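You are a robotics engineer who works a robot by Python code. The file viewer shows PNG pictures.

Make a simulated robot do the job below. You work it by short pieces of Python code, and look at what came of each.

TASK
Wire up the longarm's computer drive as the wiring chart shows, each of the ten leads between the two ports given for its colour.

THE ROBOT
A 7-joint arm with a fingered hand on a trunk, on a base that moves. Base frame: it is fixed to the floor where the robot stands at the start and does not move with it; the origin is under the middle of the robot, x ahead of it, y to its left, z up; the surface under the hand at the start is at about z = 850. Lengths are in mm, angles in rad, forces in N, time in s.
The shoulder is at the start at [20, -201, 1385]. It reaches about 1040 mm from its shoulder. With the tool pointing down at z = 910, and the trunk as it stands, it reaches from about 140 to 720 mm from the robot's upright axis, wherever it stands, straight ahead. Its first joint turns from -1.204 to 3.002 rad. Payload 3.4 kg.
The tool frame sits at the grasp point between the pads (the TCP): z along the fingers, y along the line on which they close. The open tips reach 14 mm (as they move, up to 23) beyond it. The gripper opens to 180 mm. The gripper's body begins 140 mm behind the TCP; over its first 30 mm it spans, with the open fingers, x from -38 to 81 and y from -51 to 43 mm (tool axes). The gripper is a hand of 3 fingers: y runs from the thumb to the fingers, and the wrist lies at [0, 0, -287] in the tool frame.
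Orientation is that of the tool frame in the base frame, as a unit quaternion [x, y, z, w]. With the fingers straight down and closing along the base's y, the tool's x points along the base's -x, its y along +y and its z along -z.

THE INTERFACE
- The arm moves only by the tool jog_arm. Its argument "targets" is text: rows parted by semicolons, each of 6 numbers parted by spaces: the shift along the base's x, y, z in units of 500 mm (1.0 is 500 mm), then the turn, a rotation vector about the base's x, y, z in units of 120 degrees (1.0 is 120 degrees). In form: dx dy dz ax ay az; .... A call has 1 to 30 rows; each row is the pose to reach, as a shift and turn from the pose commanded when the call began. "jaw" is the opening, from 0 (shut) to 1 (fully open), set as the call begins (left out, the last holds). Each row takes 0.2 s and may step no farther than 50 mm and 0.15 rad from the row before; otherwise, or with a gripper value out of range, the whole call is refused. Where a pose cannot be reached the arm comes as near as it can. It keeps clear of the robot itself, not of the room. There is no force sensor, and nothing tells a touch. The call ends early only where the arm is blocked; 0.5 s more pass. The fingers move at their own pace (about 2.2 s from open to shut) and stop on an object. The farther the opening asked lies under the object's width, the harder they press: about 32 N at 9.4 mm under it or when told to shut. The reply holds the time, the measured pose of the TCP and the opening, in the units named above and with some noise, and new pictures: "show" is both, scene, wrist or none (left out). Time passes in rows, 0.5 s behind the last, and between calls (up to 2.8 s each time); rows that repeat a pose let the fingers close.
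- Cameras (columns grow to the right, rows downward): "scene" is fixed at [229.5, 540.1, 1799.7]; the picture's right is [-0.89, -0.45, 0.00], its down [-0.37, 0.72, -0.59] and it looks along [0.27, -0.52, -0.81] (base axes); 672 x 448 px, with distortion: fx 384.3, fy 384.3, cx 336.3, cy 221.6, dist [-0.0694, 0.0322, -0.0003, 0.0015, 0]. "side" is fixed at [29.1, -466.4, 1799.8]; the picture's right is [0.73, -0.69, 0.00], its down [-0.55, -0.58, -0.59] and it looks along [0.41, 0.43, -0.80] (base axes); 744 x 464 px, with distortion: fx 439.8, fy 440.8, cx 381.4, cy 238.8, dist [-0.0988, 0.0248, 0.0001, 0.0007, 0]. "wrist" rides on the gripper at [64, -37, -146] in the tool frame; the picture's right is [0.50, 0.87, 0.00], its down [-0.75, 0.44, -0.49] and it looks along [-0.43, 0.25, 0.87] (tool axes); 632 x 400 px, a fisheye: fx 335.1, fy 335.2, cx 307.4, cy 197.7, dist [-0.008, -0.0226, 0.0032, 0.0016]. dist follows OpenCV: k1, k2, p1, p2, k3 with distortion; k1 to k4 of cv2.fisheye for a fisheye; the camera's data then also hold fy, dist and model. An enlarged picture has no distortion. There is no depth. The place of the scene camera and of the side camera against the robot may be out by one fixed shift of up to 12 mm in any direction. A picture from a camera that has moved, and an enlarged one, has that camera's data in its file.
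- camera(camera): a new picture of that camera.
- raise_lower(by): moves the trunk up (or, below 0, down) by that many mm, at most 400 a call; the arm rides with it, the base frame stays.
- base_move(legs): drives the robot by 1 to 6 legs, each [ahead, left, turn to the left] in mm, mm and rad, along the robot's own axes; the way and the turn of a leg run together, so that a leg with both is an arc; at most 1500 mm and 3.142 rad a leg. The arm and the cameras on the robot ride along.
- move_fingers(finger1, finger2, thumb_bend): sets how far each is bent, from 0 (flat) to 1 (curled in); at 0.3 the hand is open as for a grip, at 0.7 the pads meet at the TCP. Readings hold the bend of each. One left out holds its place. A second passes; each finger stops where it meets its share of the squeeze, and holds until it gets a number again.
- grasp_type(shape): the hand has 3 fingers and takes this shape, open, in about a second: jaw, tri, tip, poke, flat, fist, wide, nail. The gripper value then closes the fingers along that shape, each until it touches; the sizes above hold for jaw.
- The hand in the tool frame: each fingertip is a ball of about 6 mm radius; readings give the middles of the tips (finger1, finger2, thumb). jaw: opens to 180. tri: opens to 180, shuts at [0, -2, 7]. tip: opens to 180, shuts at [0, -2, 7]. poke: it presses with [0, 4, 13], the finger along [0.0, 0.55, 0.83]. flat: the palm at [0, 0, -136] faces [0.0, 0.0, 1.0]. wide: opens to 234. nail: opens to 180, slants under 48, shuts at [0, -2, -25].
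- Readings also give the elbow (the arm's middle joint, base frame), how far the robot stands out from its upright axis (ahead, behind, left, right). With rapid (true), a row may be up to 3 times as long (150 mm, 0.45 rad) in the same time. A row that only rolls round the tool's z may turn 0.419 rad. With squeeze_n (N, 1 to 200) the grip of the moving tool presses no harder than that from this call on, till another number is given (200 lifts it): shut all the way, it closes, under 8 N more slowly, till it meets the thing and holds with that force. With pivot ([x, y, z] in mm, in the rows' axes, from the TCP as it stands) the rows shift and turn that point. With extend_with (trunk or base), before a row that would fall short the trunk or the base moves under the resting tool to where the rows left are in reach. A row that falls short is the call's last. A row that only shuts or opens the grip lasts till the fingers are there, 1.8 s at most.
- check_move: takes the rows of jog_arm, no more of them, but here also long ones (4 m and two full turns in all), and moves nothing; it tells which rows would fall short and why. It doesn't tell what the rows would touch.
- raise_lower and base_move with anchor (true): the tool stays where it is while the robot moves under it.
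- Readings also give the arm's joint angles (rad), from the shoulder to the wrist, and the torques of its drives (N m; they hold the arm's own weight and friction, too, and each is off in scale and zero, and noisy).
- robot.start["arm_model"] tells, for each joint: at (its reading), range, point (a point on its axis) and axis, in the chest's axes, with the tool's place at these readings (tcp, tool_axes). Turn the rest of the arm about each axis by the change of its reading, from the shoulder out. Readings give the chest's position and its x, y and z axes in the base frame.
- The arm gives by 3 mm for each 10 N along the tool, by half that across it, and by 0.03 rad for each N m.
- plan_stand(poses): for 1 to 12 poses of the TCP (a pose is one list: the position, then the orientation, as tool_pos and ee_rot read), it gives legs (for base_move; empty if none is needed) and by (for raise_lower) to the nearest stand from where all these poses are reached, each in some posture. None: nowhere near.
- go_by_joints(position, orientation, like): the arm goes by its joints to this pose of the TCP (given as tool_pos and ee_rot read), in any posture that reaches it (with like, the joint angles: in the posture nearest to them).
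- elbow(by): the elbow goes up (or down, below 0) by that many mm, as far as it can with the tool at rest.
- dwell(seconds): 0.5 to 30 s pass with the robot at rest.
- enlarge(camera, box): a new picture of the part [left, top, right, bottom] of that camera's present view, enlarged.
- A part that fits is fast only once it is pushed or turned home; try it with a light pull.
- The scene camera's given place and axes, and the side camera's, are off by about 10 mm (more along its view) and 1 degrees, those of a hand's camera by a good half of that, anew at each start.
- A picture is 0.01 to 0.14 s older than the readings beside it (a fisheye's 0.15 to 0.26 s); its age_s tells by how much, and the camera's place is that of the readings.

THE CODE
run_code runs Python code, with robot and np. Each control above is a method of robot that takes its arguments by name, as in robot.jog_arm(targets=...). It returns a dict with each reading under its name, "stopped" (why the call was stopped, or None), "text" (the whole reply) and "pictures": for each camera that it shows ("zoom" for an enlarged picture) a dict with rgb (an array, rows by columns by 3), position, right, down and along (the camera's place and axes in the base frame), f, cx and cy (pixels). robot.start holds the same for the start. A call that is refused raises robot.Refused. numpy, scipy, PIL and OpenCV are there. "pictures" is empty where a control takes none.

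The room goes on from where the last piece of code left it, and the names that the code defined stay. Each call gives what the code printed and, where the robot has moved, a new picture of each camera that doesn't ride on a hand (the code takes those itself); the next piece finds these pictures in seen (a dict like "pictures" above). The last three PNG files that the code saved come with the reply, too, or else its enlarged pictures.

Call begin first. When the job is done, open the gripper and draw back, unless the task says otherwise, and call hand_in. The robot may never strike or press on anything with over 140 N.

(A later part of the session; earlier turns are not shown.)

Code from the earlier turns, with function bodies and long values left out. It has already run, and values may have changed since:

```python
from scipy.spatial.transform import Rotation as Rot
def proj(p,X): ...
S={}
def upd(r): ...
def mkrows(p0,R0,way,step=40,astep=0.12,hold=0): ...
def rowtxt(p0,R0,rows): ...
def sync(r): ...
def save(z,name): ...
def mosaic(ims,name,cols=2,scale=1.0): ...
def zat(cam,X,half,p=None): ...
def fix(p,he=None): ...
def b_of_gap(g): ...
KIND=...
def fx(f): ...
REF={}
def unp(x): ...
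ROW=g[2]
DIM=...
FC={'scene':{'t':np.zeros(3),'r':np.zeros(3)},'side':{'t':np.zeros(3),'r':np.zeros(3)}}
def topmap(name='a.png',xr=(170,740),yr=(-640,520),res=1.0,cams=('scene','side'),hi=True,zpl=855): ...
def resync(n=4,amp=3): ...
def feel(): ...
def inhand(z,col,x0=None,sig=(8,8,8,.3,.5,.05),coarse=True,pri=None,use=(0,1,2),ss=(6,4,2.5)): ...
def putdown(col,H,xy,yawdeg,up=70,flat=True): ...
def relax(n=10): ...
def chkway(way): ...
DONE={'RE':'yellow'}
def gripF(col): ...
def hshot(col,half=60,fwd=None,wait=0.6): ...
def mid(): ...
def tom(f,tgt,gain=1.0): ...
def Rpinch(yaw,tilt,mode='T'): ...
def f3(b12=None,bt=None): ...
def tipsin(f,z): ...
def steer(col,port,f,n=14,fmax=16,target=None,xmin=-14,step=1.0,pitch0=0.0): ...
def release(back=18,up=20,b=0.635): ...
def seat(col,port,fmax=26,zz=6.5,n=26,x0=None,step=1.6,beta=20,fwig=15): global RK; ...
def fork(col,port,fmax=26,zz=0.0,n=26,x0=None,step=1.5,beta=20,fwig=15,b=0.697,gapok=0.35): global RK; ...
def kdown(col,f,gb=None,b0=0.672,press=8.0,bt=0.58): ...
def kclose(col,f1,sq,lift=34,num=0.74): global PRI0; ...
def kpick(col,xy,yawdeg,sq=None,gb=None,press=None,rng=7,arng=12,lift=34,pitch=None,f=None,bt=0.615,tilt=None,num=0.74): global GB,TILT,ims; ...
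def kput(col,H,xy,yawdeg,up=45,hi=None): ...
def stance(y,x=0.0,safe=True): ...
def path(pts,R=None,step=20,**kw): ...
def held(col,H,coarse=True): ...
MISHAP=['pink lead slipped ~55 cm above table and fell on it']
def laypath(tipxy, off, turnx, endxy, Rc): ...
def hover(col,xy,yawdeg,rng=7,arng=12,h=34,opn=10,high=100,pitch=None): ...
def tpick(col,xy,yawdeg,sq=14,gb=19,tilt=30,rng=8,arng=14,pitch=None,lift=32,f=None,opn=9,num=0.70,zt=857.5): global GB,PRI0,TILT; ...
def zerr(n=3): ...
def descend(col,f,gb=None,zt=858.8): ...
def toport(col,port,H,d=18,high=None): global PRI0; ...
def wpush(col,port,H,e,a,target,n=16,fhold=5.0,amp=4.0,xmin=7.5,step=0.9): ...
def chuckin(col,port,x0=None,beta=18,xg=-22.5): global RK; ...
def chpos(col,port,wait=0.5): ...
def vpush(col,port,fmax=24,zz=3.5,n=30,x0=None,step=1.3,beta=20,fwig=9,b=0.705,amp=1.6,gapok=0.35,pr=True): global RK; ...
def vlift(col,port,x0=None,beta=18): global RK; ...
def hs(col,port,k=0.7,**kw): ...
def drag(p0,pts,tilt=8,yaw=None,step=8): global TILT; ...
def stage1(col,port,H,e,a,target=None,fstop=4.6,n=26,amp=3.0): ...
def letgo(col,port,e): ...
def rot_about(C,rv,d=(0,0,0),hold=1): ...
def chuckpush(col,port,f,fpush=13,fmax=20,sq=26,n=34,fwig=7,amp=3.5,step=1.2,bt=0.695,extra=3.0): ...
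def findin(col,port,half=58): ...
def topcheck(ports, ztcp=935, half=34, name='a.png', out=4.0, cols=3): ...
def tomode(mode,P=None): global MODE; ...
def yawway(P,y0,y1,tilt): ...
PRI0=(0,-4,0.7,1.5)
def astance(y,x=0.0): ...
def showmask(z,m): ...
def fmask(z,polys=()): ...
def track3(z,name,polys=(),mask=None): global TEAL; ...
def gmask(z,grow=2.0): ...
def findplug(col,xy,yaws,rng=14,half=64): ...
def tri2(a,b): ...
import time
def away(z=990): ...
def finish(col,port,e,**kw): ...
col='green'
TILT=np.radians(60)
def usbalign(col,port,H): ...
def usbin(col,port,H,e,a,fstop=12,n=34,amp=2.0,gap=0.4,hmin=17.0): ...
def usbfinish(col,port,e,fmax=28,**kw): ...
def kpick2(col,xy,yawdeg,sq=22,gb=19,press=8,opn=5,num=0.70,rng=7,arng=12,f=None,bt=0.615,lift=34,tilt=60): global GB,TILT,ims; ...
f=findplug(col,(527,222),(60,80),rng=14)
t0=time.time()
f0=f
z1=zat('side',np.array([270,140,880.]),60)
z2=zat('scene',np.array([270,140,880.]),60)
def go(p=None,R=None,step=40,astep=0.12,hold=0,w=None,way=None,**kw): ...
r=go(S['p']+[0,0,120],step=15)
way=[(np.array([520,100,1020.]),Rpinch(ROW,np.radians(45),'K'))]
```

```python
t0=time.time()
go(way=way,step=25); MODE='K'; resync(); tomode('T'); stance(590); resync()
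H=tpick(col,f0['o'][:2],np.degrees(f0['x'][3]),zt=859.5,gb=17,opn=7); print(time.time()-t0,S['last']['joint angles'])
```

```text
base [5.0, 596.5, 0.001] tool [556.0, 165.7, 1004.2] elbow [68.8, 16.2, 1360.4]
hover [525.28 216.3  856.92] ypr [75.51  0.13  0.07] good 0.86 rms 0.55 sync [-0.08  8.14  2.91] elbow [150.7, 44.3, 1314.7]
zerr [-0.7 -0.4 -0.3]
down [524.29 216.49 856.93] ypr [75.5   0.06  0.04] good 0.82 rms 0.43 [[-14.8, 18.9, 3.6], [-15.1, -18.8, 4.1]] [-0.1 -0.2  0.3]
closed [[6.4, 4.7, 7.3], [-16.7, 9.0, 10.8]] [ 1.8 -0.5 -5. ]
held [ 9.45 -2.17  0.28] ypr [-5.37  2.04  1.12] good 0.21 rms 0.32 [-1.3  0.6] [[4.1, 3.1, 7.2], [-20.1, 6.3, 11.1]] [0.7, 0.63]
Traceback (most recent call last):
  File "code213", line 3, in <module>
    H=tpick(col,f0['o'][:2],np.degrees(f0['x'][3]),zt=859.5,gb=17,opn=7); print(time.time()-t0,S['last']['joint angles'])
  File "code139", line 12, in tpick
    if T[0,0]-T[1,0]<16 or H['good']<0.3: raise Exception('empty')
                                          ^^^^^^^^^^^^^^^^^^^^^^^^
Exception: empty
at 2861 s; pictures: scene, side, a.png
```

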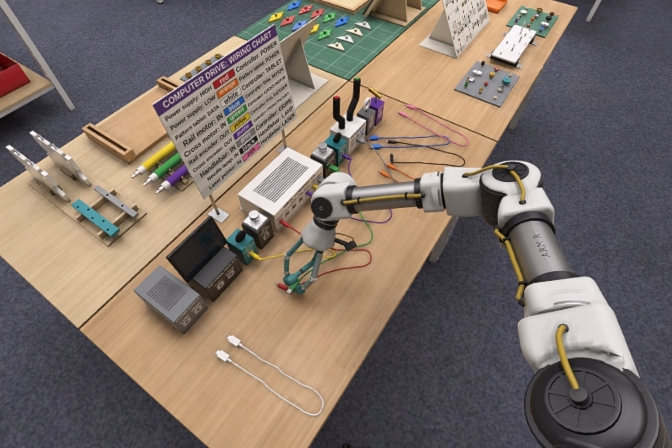

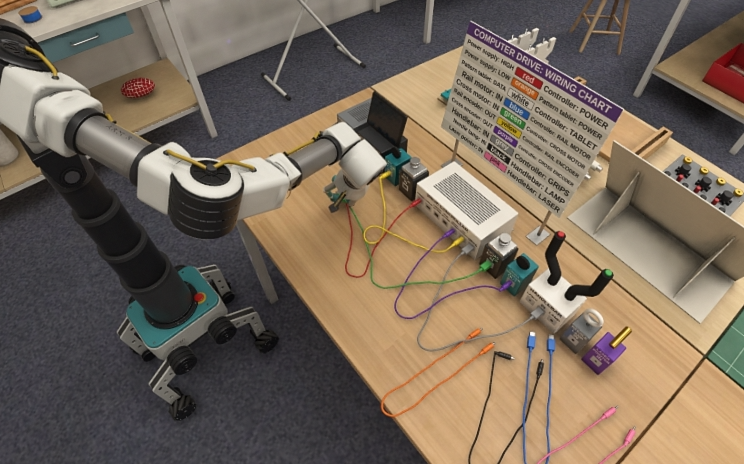

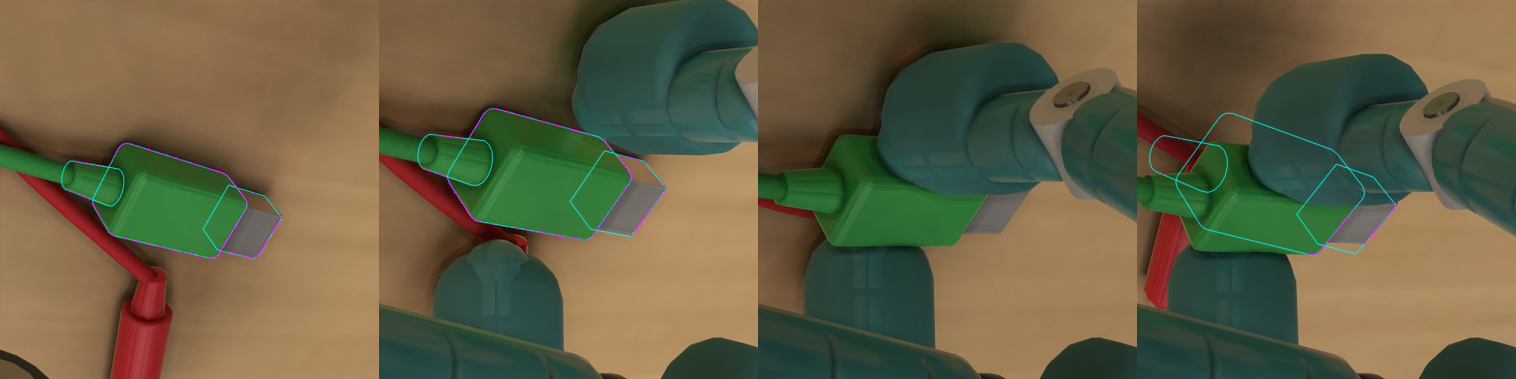

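```python
t0=time.time()
p,z=hshot(col); H=inhand(z,col,[15,-5,-4,0.2,0,0],pri=(-8,-4,3,3),coarse=True); print(fx(H)); H['pri']=(-8,-4,3,3); save(H['im'],'b.png'); assert H['good']>0.35
path([(510,150,915),(520,80,930)],Rpinch(np.radians(20),TILT,'T'),step=12); H=held(col,H); assert H['good']>0.35
astance(480)
path([(575,-15,925)],Rpinch(np.radians(-15),TILT,'T'),step=12); H=held(col,H); assert H['good']>0.35
putdown(col,H,(618,-28),-6,up=45); print(time.time()-t0)
f=findplug(col,(618,-28),(-6,),rng=12); print(fx(f)); save(f['im'],'a.png')
```

```text
[15.   -5.18 -4.49] ypr [6.82 0.02 9.93] good 0.61 rms 0.47
held [15.11 -5.18 -4.42] ypr [ 7.76 -1.    9.54] good 0.60 rms 0.46 [[4.1, 3.1, 7.2], [-20.1, 6.3, 11.1]]
base [-4.0, 482.7, -0.004] tool [519.5, 80.6, 928.5] elbow [84.9, -93.9, 1345.9] [ 0.4  -0.02  0.43]
held [15.3  -5.3  -4.41] ypr [ 7.79 -1.59  8.58] good 0.56 rms 0.48 [[4.1, 3.1, 7.2], [-20.1, 6.3, 11.1]]
114.35504055023193
[622.41 -23.   856.91] ypr [10.48  0.05  0.02] good 0.84 rms 0.42
at 2885 s; pictures: scene, side, b.png, a.png
```

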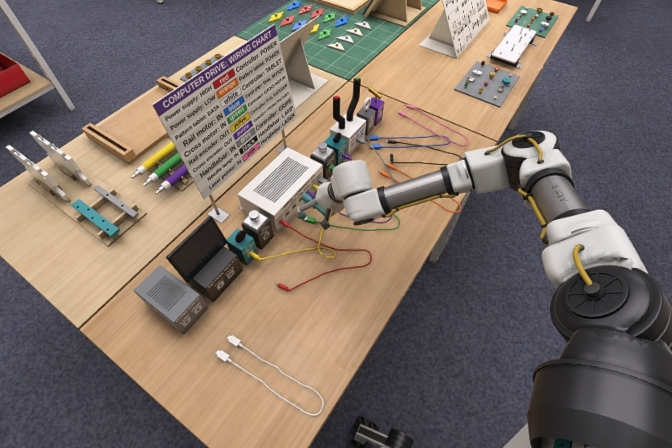

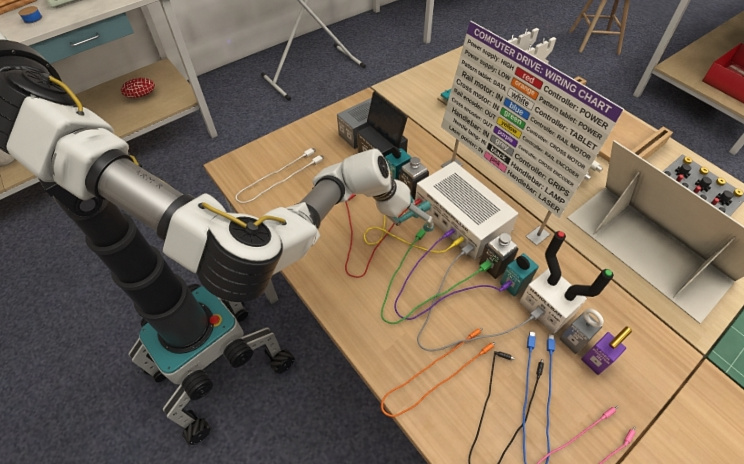

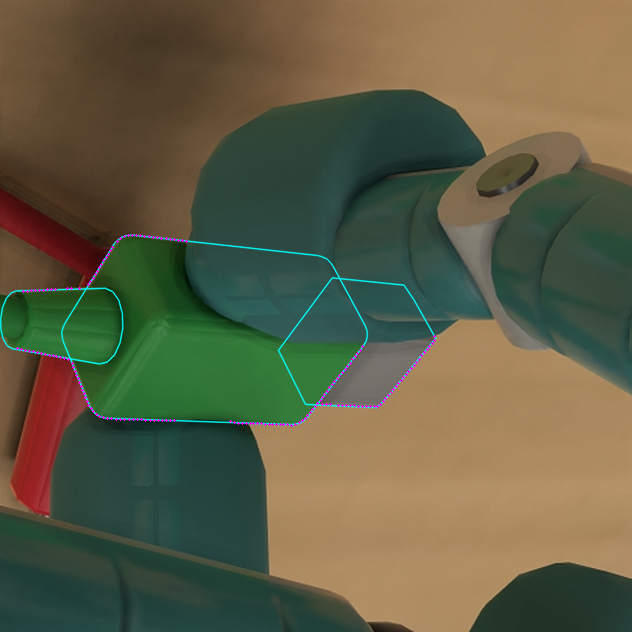

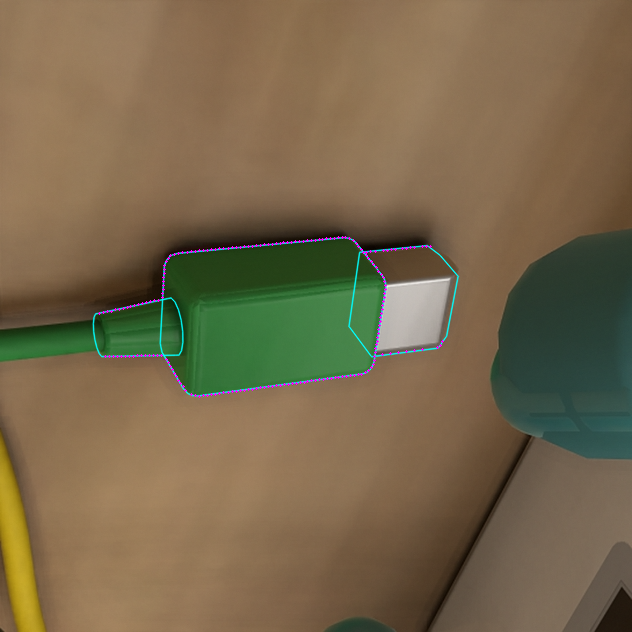

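```python
t0=time.time(); f0=f
go(S['p']+[-20,0,50]); tomode('K')
H=kpick2(col,f0['o'][:2],np.degrees(f0['x'][3])); print(time.time()-t0)
```

```text
hover [621.22 -22.08 856.9 ] ypr [10.47  0.21  0.06] good 0.73 rms 0.39 sync [-0.12 -0.42  0.27] elbow [17.2, 0.0, 1147.6]
down [621.91 -21.49 856.92] ypr [10.03 -0.25 -0.01] good 0.74 rms 0.56 [[-20.0, -17.6, 0.8], [-22.5, 16.4, 0.7]]  -1.5 -2.7 -5.9 -8.9
closed [[3.6, 5.2, 8.1], [-19.6, 8.2, 9.2]] [ 3.1  2.3 -6. ]
held [16.88  1.53  2.13] ypr [ 2.33 -4.5   0.36] good 0.08 rms 0.52 [0.8 0.8] balls [ 3.2  7.5 -2.2] [[3.8, 4.6, 6.6], [-18.8, 12.1, 15.2]] [0.7, 0.61]
133.92227578163147
at 2920 s; pictures: scene, side, a.png
```

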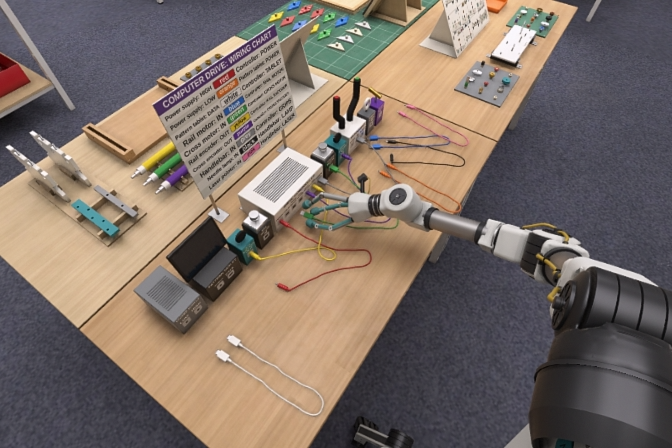

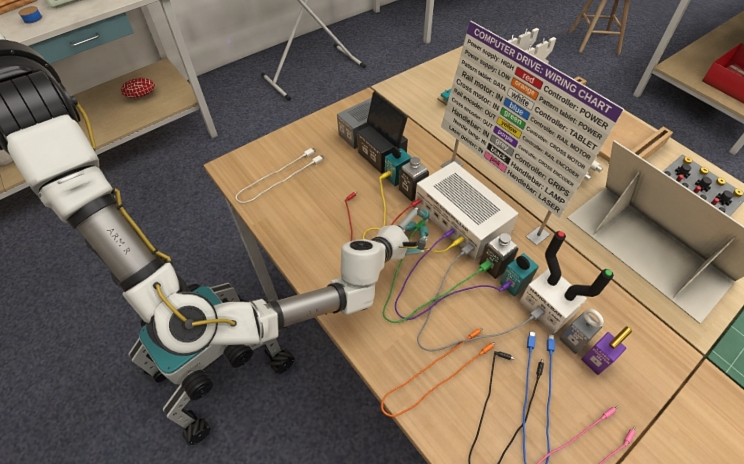

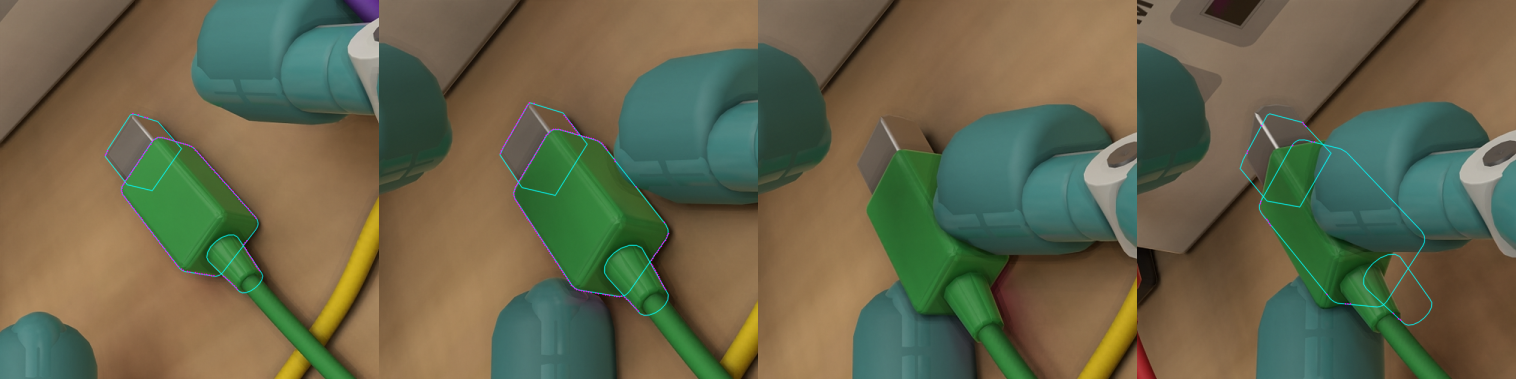

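```python
t0=time.time()
go(S['p']+[0,0,-29],step=5,hold=1); r=upd(robot.move_fingers(finger1=0.665)); print(r['fingertips'],r['bend']); f3(0.62); go(S['p']+[0,0,30],step=8)
f3(0.56,0.56); f=findplug(col,(622,-18),(10,),rng=12); print(fx(f)); save(f['im'],'b.png'); print(time.time()-t0)
```

```text
[[16.1, 4.2, 8.1], [-13.2, 8.0, 13.6], [0.9, -25.5, 7.0]] [0.66, 0.65, 0.61]
[624.3  -23.15 856.9 ] ypr [9.45 0.17 0.07] good 0.65 rms 0.43
36.00390863418579
at 2928 s; pictures: scene, side, b.png
```

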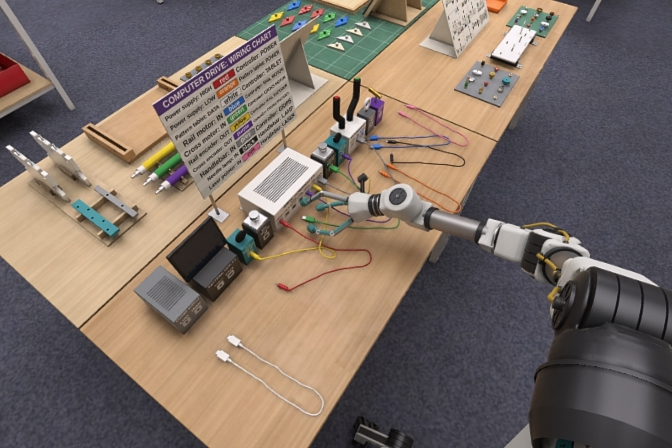

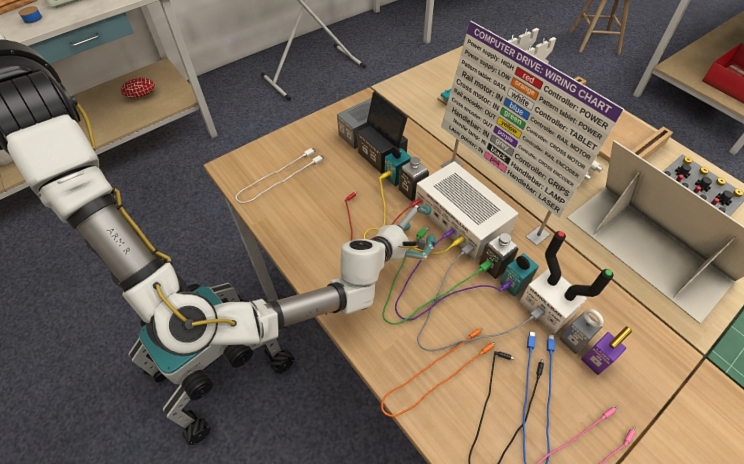

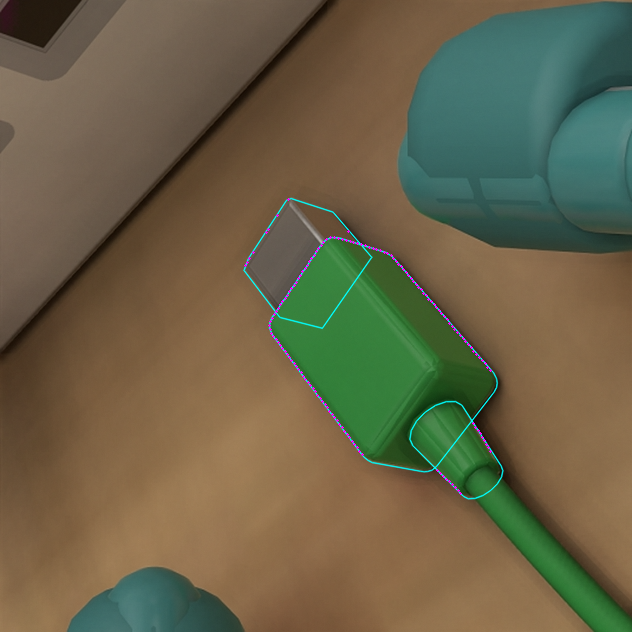

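```python
t0=time.time(); GB=19; TILT=np.radians(60); S['gw']=None; f['pitch']=None
f1=kdown(col,f,b0=b_of_gap(21.5),press=3.5,bt=0.615); go(hold=1,squeeze_n=60); ims=[f1['im']]
for b in (0.656,0.666,0.674,0.682):
    r=f3(b); T=np.array(r['fingertips'][:2]); print(b,T.tolist(),r['bend'][:2],np.round(feel(),1))
    p,z=hshot(col,wait=0); ims.append(z['rgb'])
    if abs(T[:,0].sum())>5: break
mosaic(ims,'a.png',cols=5,scale=0.55); print(time.time()-t0)
```

```text
down [624.9  -22.66 856.92] ypr [ 9.2  -0.11 -0.05] good 0.79 rms 0.53 [[-21.9, -17.4, 1.5], [-22.3, 17.1, 0.4]]  -1.0 -2.5 -5.7
0.656 [[14.9, 10.3, 6.6], [-18.8, 7.8, 10.2]] [0.65, 0.63] [ 4.4  1.2 -5.8]
0.666 [[21.3, 8.2, 11.7], [-6.2, 9.2, 7.0]] [0.63, 0.69] [ 3.2  0.2 -4.6]
66.51971244812012
at 2940 s; pictures: scene, side, a.png
```

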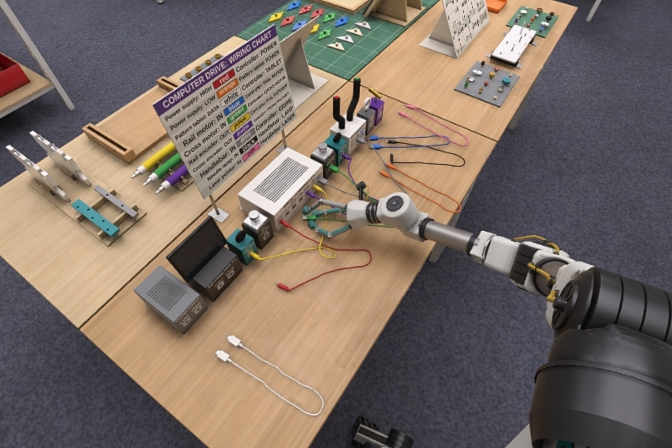

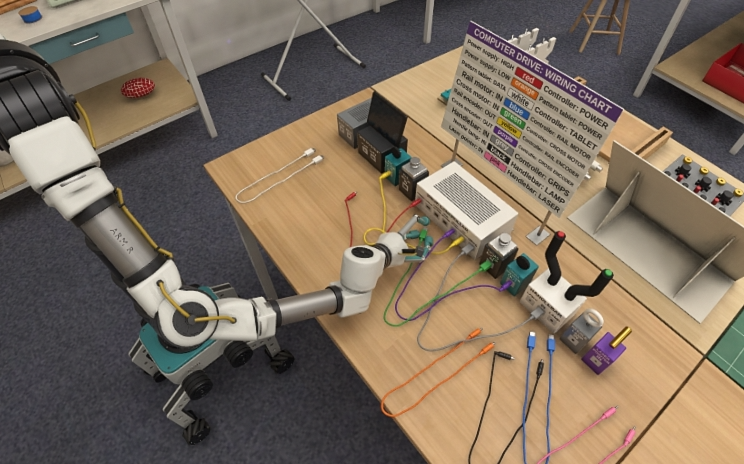

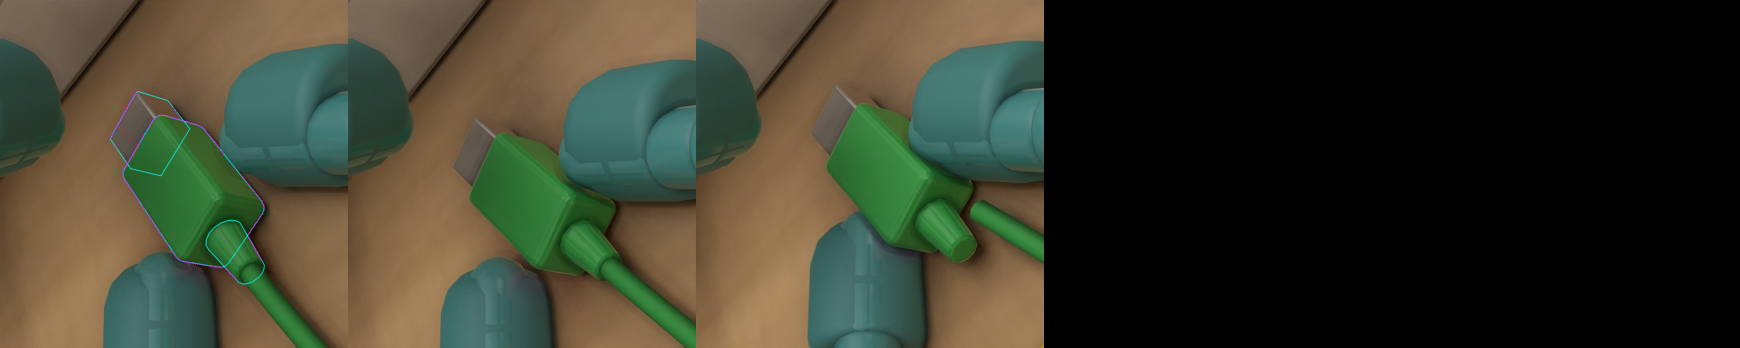

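```python
ims=[]
p,z=hshot(col,wait=0.5); ims.append(z['rgb']); print(S['last']['fingertips'],S['last']['bend'])
r=f3(0.62); go(S['p']+[0,0,10],step=5,hold=1,squeeze_n=20)
for i in range(3):
    p,z=hshot(col,wait=0.5); ims.append(z['rgb']); print(S['last']['fingertips'],S['last']['bend'])
mosaic(ims,'a.png',cols=4,scale=0.6); save(p['rgb'],'b.png')
```

```text
[[12.8, 9.3, 6.2], [-13.3, 6.8, 6.2], [-0.8, -27.5, 6.6]] [0.66, 0.66, 0.61]
[[21.2, 12.1, 6.9], [-20.7, 12.3, 6.6], [-0.8, -27.5, 6.6]] [0.62, 0.62, 0.61]
[[21.2, 12.1, 6.9], [-20.7, 12.3, 6.6], [-0.8, -27.5, 6.6]] [0.62, 0.62, 0.61]
[[21.2, 12.1, 6.9], [-20.7, 12.3, 6.6], [-0.8, -27.5, 6.6]] [0.62, 0.62, 0.61]
at 2946 s; pictures: scene, side, a.png, b.png
```

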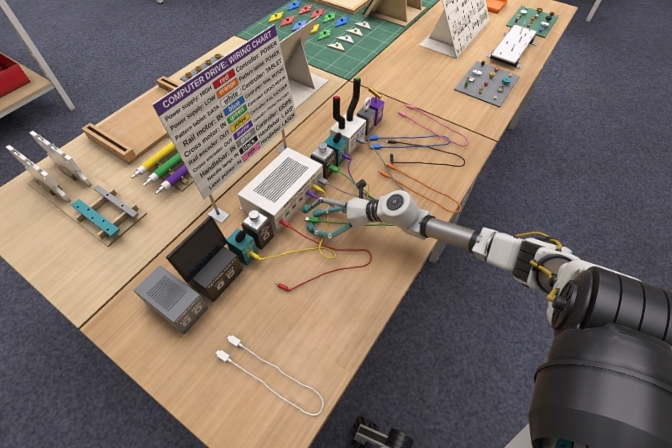

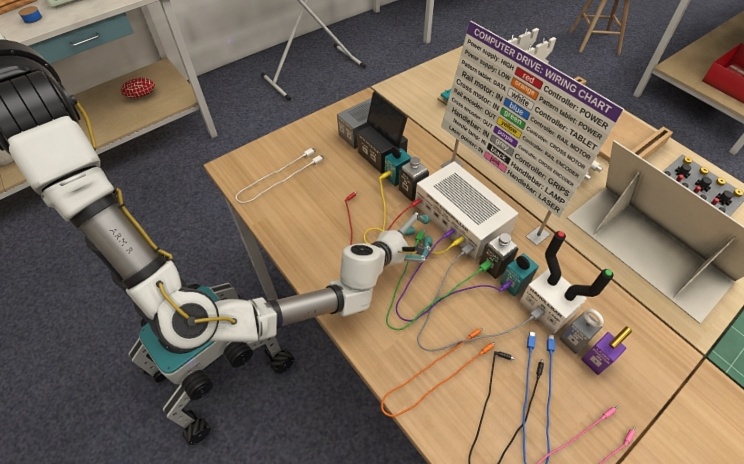

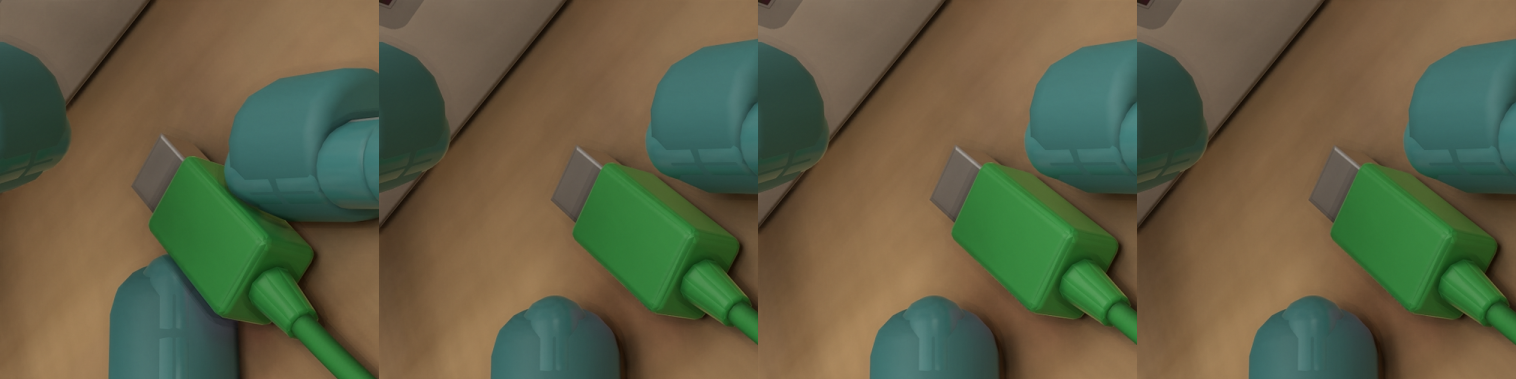

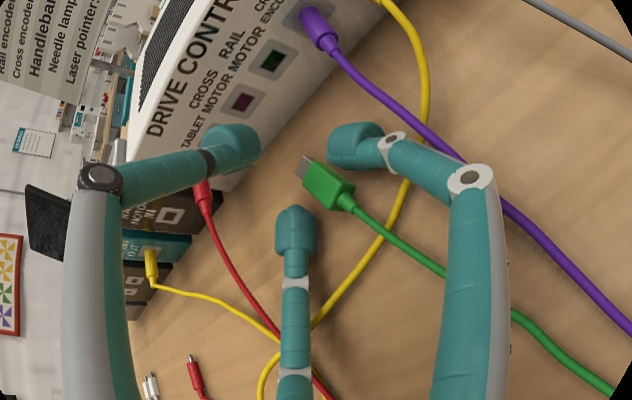

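```python
t0=time.time()
def kdown2(col,f,opn=5.5,bt=0.615):
    f1=kdown(col,f,b0=b_of_gap(DIM[KIND[col]]['w']+opn),press=2.2,bt=bt)
    for i in range(4):
        if feel()[2]>-1.0: break
        go(S['p']+[0,0,0.7],hold=1)
    return f1
def kclose2(col,f1,under=(0,4,7),sq=60,lift=34):
    global PRI0
    w=DIM[KIND[col]]['w']; go(hold=1,squeeze_n=sq)
    for i,d in enumerate(under):
        r=f3(b_of_gap(w-d)); T=np.array(r['fingertips'][:2]); print(d,T.tolist(),r['bend'][:2],np.round(feel(),1))
        if i==0: go(S['p']+[0,0,-1.2],hold=1)
    p,z=hshot(col,wait=0.5); ims.append(z['rgb'])
    go(S['p']+[0,0,8],step=2); r=go(S['p']+[0,0,lift-8],step=6,hold=2)
    T=np.array(r['fingertips'][:2]); Fo,FR=gripF(col); m=FR.inv().apply(T.mean(0)-Fo)
    PRI0=(0.2,m[2]-1.5,0.5,2.0)
    p,z=hshot(col); H=inhand(z,col,[GB+3,0,m[2]-1.5,0,0,0],pri=PRI0); H['pri']=PRI0; ims.append(H['im'])
    print('held',fx(H),np.round(H['at'],1),'balls',np.round(m,1),T.tolist(),r['bend'][:2]); H['full']=p; H['from']=f1
    mosaic(ims,'a.png',cols=4,scale=0.6); return H
go(S['p']+[0,0,15]); f3(0.58,0.58)
f=findplug(col,(620,-22),(12,),rng=8); print(fx(f)); f['pitch']=None; assert f['good']>0.6
GB=20; f1=kdown2(col,f); ims=[f1['im']]; H=kclose2(col,f1); print(time.time()-t0)
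```

```text
[614.05 -24.47 856.9 ] ypr [19.09  0.29  0.09] good 0.84 rms 0.44
down [616.83 -22.65 856.9 ] ypr [19.08 -0.19 -0.04] good 0.57 rms 0.44 [[-23.8, -18.6, 2.8], [-24.4, 16.5, 2.1]]  -2.1 -3.0
0 [[15.1, 7.9, 7.9], [-16.2, 8.8, 7.4]] [0.65, 0.65] [ 2.1  1.1 -1.5]
4 [[14.1, 7.9, 6.4], [-14.5, 8.4, 7.1]] [0.66, 0.66] [ 1.   0.7 -1.3]
7 [[11.8, 5.6, 6.4], [-13.5, 5.4, 6.4]] [0.67, 0.67] [ 2.2  1.2 -1.7]
held [22.83  0.9  -1.35] ypr [ 0.7  -0.51 -0.13] good 0.68 rms 0.44 [ 0.6 -1.6] balls [0.7 0.3 1.8] [[11.8, 5.6, 6.4], [-12.5, 6.6, 7.0]] [0.67, 0.67]
102.33214998245239
at 2966 s; pictures: scene, side, a.png
```

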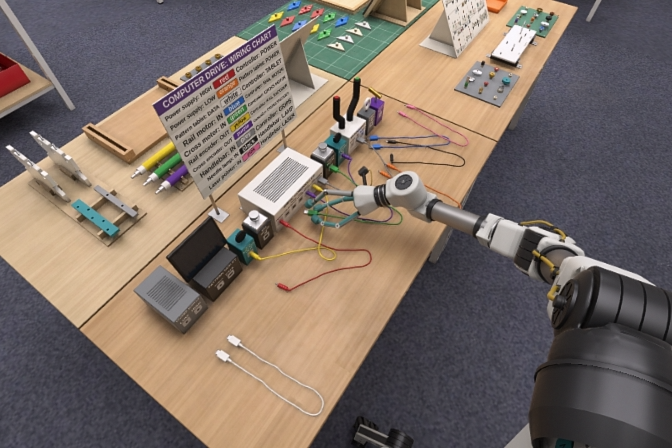

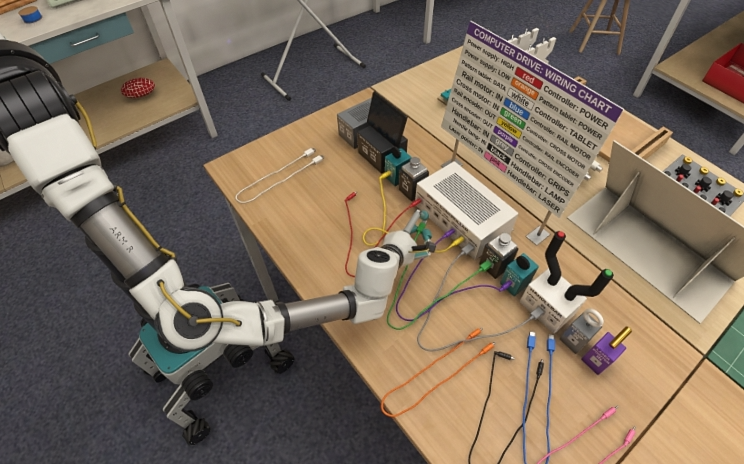

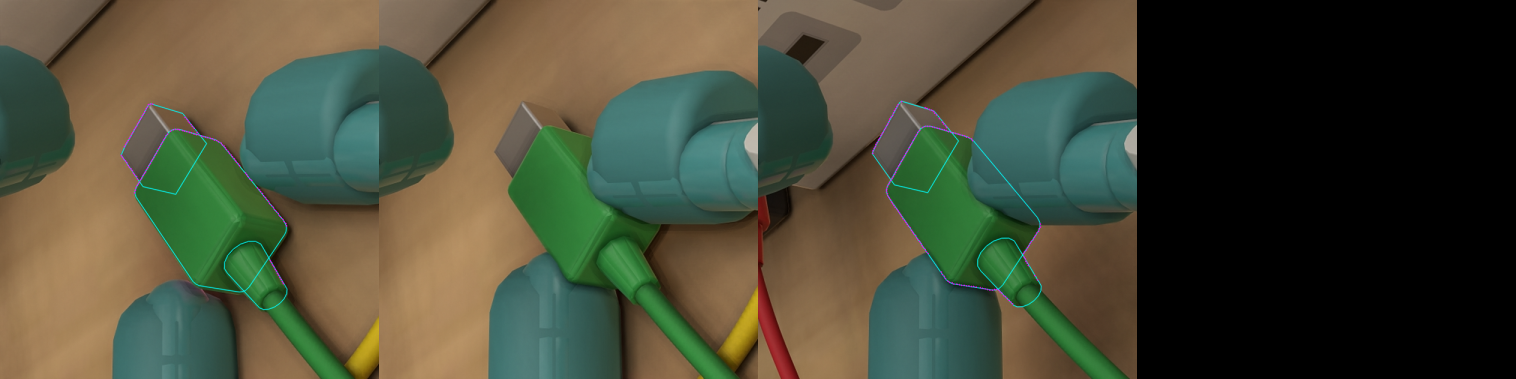

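```python
t0=time.time(); port='CM'
r=f3(b_of_gap(DIM['usbb']['w']-9)); print(r['fingertips'][:2]); H=held(col,H)
H,e,a=usbalign(col,port,H)
assert H['ncc']>0.7 and np.hypot(e[1],e[2])<1.2 and H['good']>0.35
H,e,a=usbin(col,port,H,e,a,fstop=11); print(time.time()-t0)
```

```text
[[12.0, 6.2, 9.0], [-12.1, 5.3, 9.5]]
held [25.23 -0.58 -1.75] ypr [-2.32  0.02  0.03] good 0.61 rms 0.49 [[12.0, 6.2, 9.0], [-12.1, 5.3, 9.5]]
e [-17.72   0.42  -0.37] ang [0.3 0.2 0.4] hand 25.3 [ 0.5 -1.4] [-2.   0.1] g 0.48 ncc 0.95 F [-3.2 -0.4  1.6]
e [-9.85 -0.06  0.41] ang [-0.1 -0.6 -0.1] hand 25.6 [ 0.8 -1.9] [-2.3 -0.7] g 0.57 ncc 0.97 F [-1.7  0.1  1.2]
e [-4.7   0.02  0.23] ang [-0.1 -0.4 -0. ] hand 25.5 [ 0.7 -1.8] [-2.4 -0.5] g 0.58 ncc 0.94 F [-2.8 -0.1  1.5]
e [-2.81 -0.23 -0.46] ang [-0.  -0.6  0. ] hand 25.4 [ 0.7 -1.7] [-2.4 -0.6] g 0.59 ncc 0.94 F [-2.5  0.   1.7]
 [-2.8 -0.5 1.0 a-0,-1,0 h26 F-0.5] [-1.5 0.5 -0.9 a-0,-1,0 h26 F0.3] [-1.0 -0.5 0.5 a-0,-1,0 h26 F-1.7] [0.0 0.1 -0.3 a0,-0,0 h25 F0.9] [0.5 0.1 -0.1 a0,-0,0 h25 F2.0] [1.1 0.0 0.3 a-0,1,0 h25 F0.0] [1.6 0.1 0.3 a-1,0,1 h25 F2.0] [2.1 0.0 0.4 a-0,0,0 h24 F3.9] [2.5 0.0 0.3 a1,-1,0 h24 F4.0] [3.0 -0.0 0.4 a1,-1,-0 h24 F5.5] [5.0 -0.1 0.5 a1,-0,0 h24 F4.0] [5.4 -0.1 0.4 a-0,-0,0 h24 F5.7] [5.6 -0.1 0.5 a-0,-1,1 h23 F9.0] [5.8 -0.2 0.6 a1,-1,0 h23 F8.4] [6.1 -0.2 0.5 a-1,-1,0 h23 F10.3] [6.2 -0.2 0.6 a1,-1,0 h22 F9.7] [6.5 -0.2 0.6 a-0,-1,0 h21 F9.9] [6.4 -0.3 0.7 a1,-1,0 h20 F11.3] [6.8 -0.2 0.6 a-1,-0,1 h20 F9.7] [7.2 -0.0 0.6 a1,-0,0 h19 F9.2] [6.8 -0.1 0.6 a0,-1,1 h18 F11.4] [6.7 -0.0 0.5 a2,1,1 h17 F13.5] [[13.8, 5.7, 7.4], [-11.0, 6.6, 7.6], [0.1, -23.0, 8.0]] g 0.75 ncc 0.95
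271.81153750419617
at 3006 s; pictures: scene, side, c.png, a.png
```

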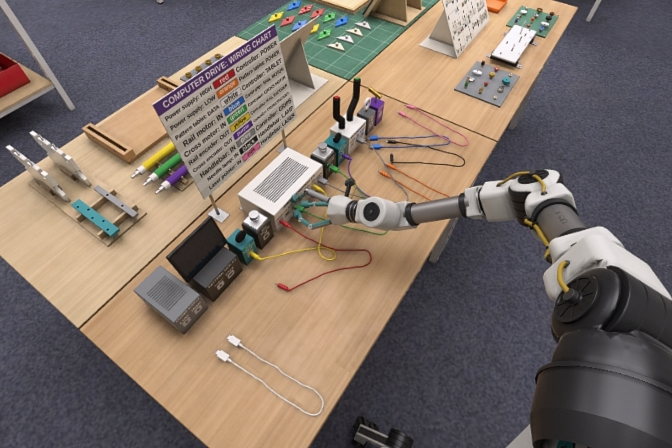

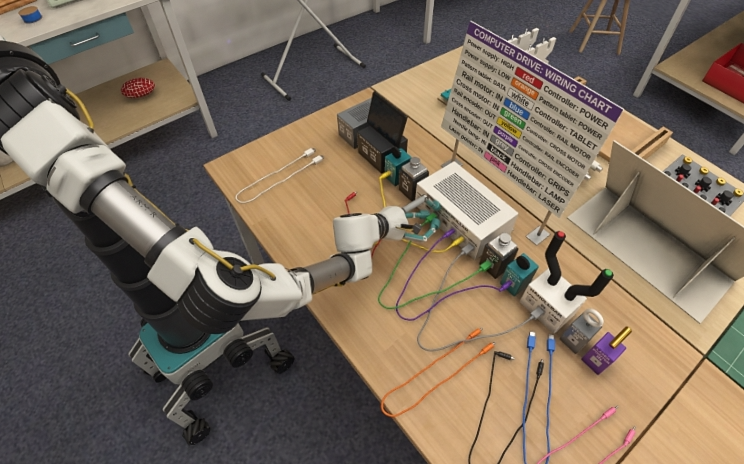

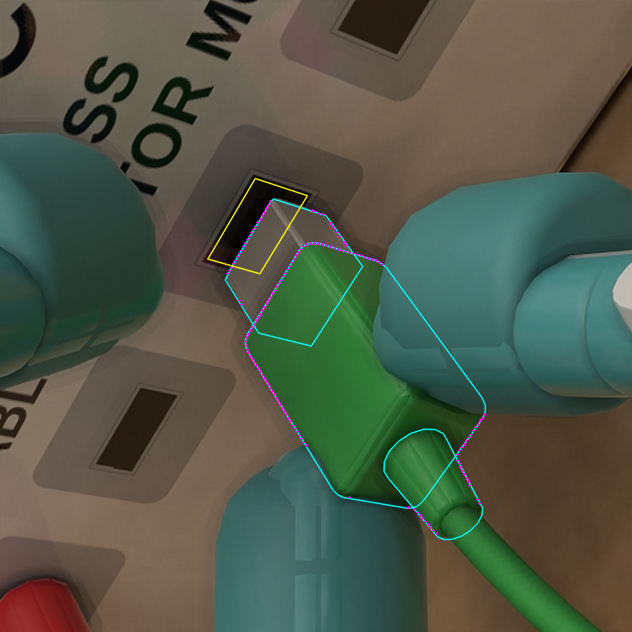

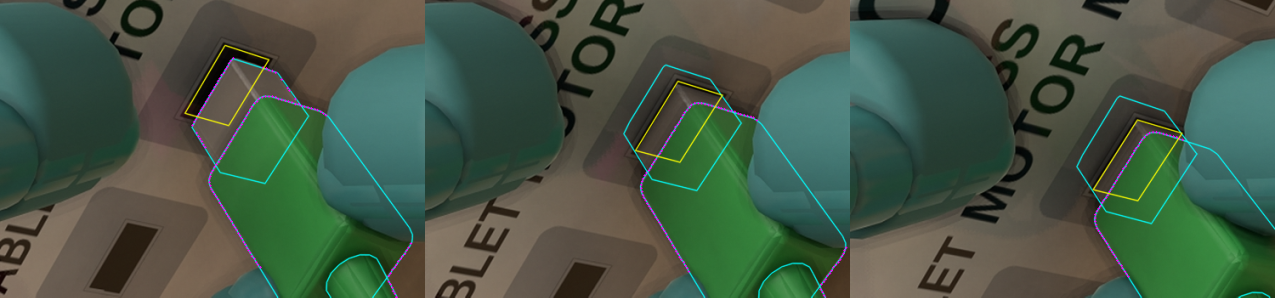

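```python
def usbfinish(col,port,e,fmax=28,**kw):
    l=DIM[KIND[col]]['l']; relax(12); release(b=0.64 if KIND[col]=='usbb' else 0.637); go(hold=1,squeeze_n=25); S['hx']=np.array([e[0]+0.3-l,0,0,0,-0.03,0])
    return fork(col,port,fmax=fmax,fwig=9,n=30,**kw)
t0=time.time(); f=usbfinish(col,port,e); print(time.time()-t0)
```

```text
depth 4.5 ang [ 3.9 -2.1 -0.4] tips [[-38.4, -12.5, 1.4], [-36.4, 18.0, 0.5], [-23.1, 2.0, 38.2]] g 0.79 ncc 0.98 F [-2.4 -0.5  1. ]
[d4.9 a4,-1 m-37,0.2,0.4 F0 g0.7] [d4.9 a3,-1 m-36,0.3,0.4 F2 g0.7] [d4.9 a4,-2 m-36,0.4,0.3 F4 g0.6] [d5.7 a4,-1 m-36,0.0,-0.1 F4 g0.7] [d6.2 a2,-2 m-34,0.5,-0.3 F5 g0.7] [d6.4 a2,-2 m-36,-1.1,-0.6 F5 g0.7] [d7.2 a-1,-0 m-33,0.4,-0.9 F8 g0.6] [d7.1 a7,0 m-34,4.3,-1.9 F10 g0.6] [d9.0 a-4,2 m-31,4.2,0.1 F7 g0.8] [d13.0 a1,1 m-25,-3.3,12.2 F2 g0.6] depth 12.1 ang [ 1.9 -1.1 -0.7] tips [[-43.0, -17.2, 5.4], [-41.9, 17.2, 5.1], [-28.3, -1.3, 42.9]] g 0.73 ncc 0.98 F [ 0.2  0.2 -0.3]
GAP 0.2
157.62644791603088
at 3037 s; pictures: scene, side, a.png
```

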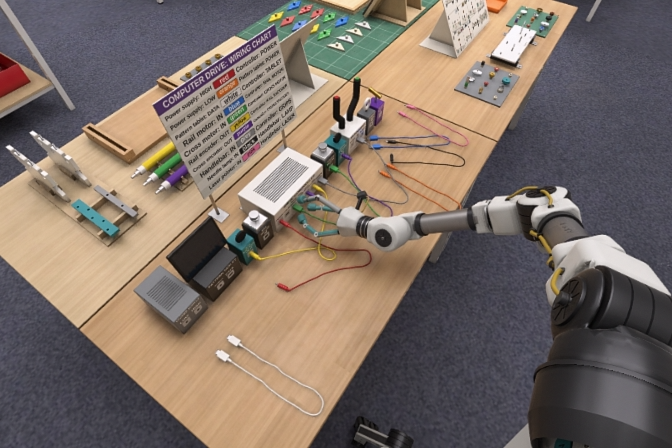

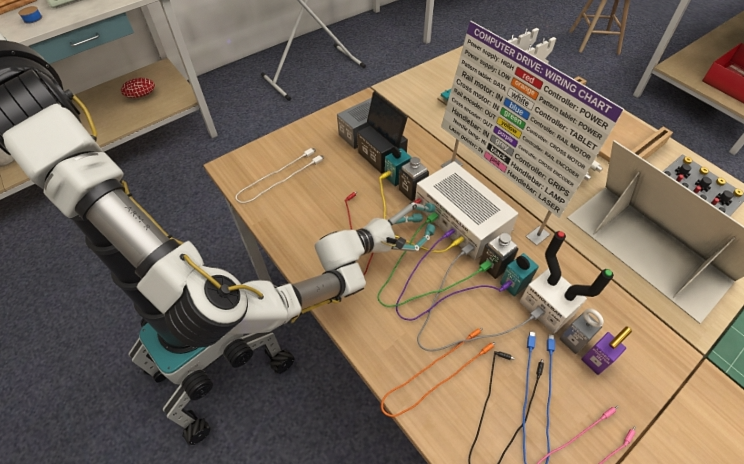

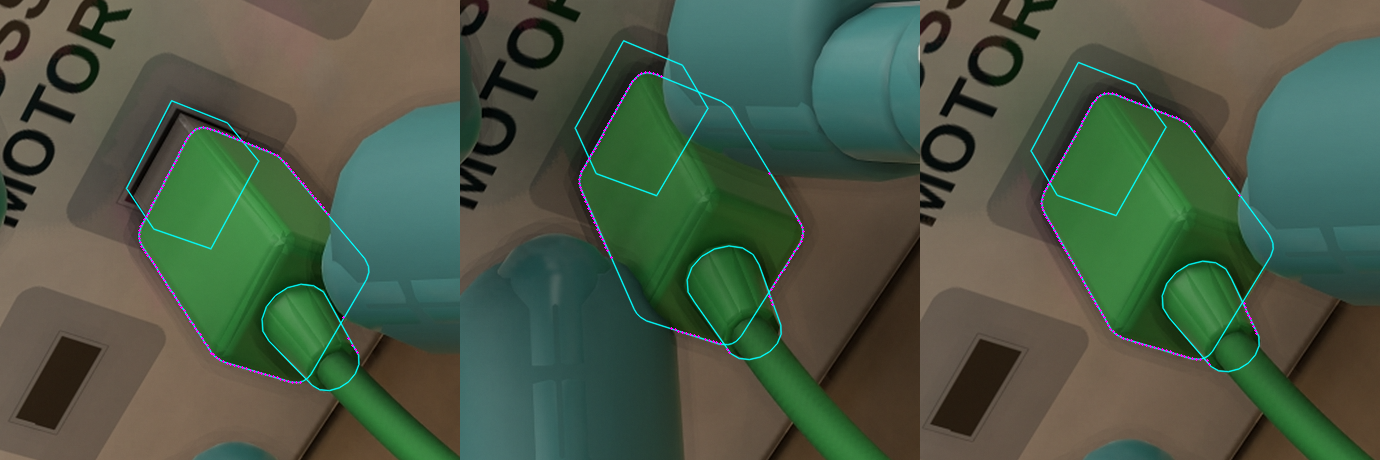

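```python
t0=time.time(); x=S['hx'].copy(); f=fork(col,port,fmax=17,fwig=99,n=12,step=2.0,zz=-0.5); print(time.time()-t0)
DONE[port]=col; away()
print(S['last']['joint angles'],S['last']['elbow'])
```

```text
depth 12.1 ang [ 2.  -1.2 -0.8] tips [[-39.6, -14.0, 0.2], [-40.0, 17.2, 0.4], [-26.4, 0.2, 37.6]] g 0.81 ncc 0.96 F [ 0.5  0.3 -0.5]
[d12.5 a1,1 m-38,-0.2,-1.6 F-0 g0.7] [d12.5 a1,0 m-37,-0.2,-1.3 F1 g0.7] [d12.6 a1,0 m-36,-0.3,-1.1 F5 g0.7] [d12.4 a1,-1 m-34,0.3,-2.2 F11 g0.7] [d12.5 a0,-1 m-34,0.1,-2.6 F14 g0.7] [d12.5 a-0,-2 m-34,0.3,-2.4 F15 g0.7] [d12.8 a-1,-1 m-32,-1.0,-5.2 F18 g0.7] depth 12.8 ang [ 0.2  0.9 -0.5] tips [[-47.1, -17.7, 2.5], [-47.8, 17.4, 2.0], [-34.6, -1.5, 41.2]] g 0.89 ncc 0.98 F [ 1.5  0.  -0.6]
GAP -0.6
117.85811591148376
[-0.134, 1.347, -0.674, 1.698, -1.068, -0.553, -0.691] [25.2, -91.1, 1301.9]
at 3061 s; pictures: scene, side, a.png
```

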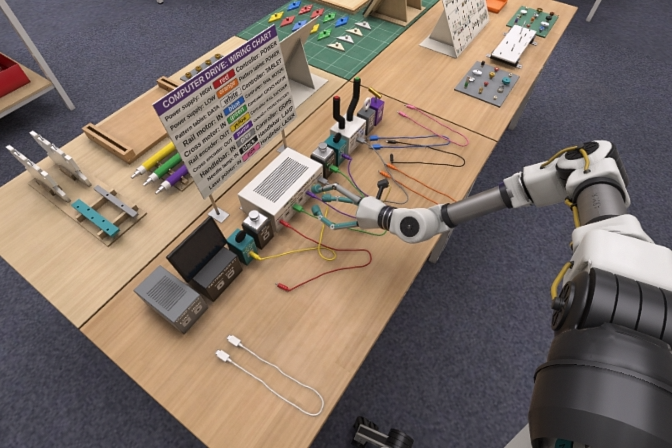

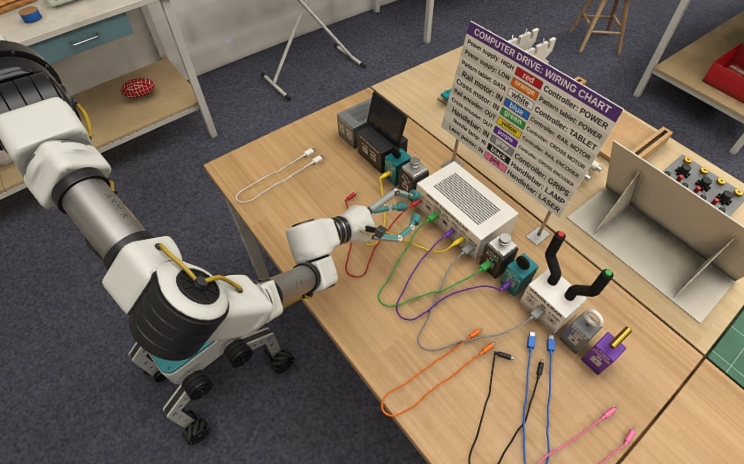

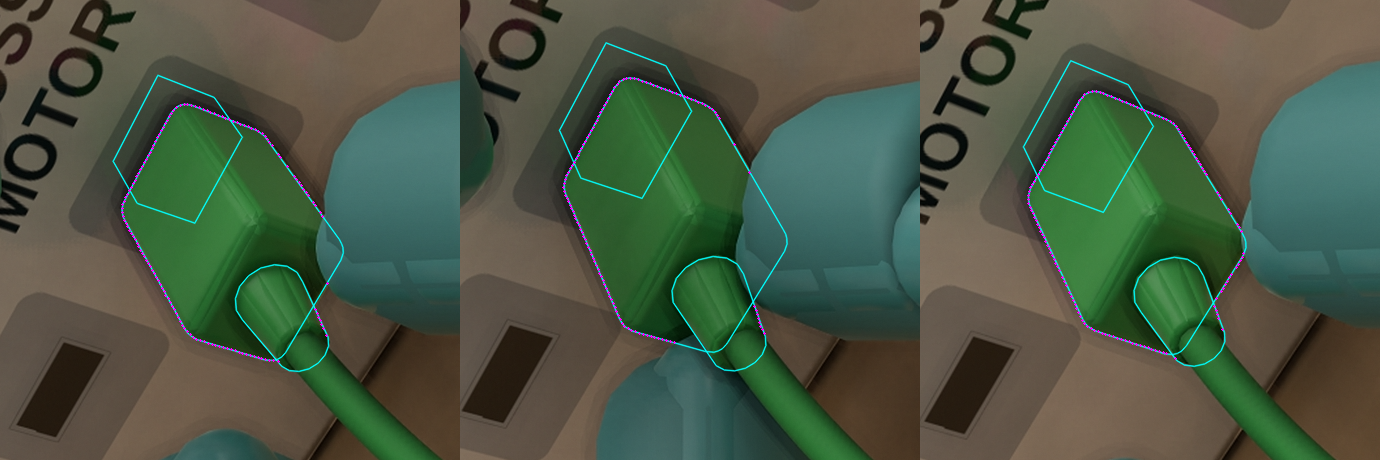

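```python
print(list(REF.keys()))
from scipy.optimize import least_squares as ls
def onplane(cam,uv,z):
    q=fix(seen[cam],FC[cam]); return ls(lambda X:proj(q,np.array([[X[0],X[1],z]]))[0]-uv,[400,0.]).x
for uv in [(215,135),(100,150),(262,85),(352,68),(0,200),(272,300)]: print(uv,np.round(onplane('side',np.array(uv,float),0)))
tomode('T'); stance(720); resync()
topmap('a.png',xr=(280,780),yr=(-100,560),res=0.6,cams=('scene',))
```

```text
['POWER', 'TABLET', 'CM', 'RM', 'CE', 'RE', 'GRIPS', 'CENC', 'CMOT', 'HIGH', 'IN', 'LAMP', 'LASER', 'LP', 'NL', 'RENC', 'RMOT', 'TDATA', 'TPOW']
(215, 135) [ 778. 1787.]
(100, 150) [ 181. 2189.]
(262, 85) [1296. 2026.]
(352, 68) [1889. 1745.]
(0, 200) [-432. 2210.]
(272, 300) [362. 584.]
base [5.2, 718.7, -0.001] tool [555.9, 224.9, 999.5] elbow [46.1, 133.3, 1360.7]
at 3078 s; pictures: scene, side, a.png
```

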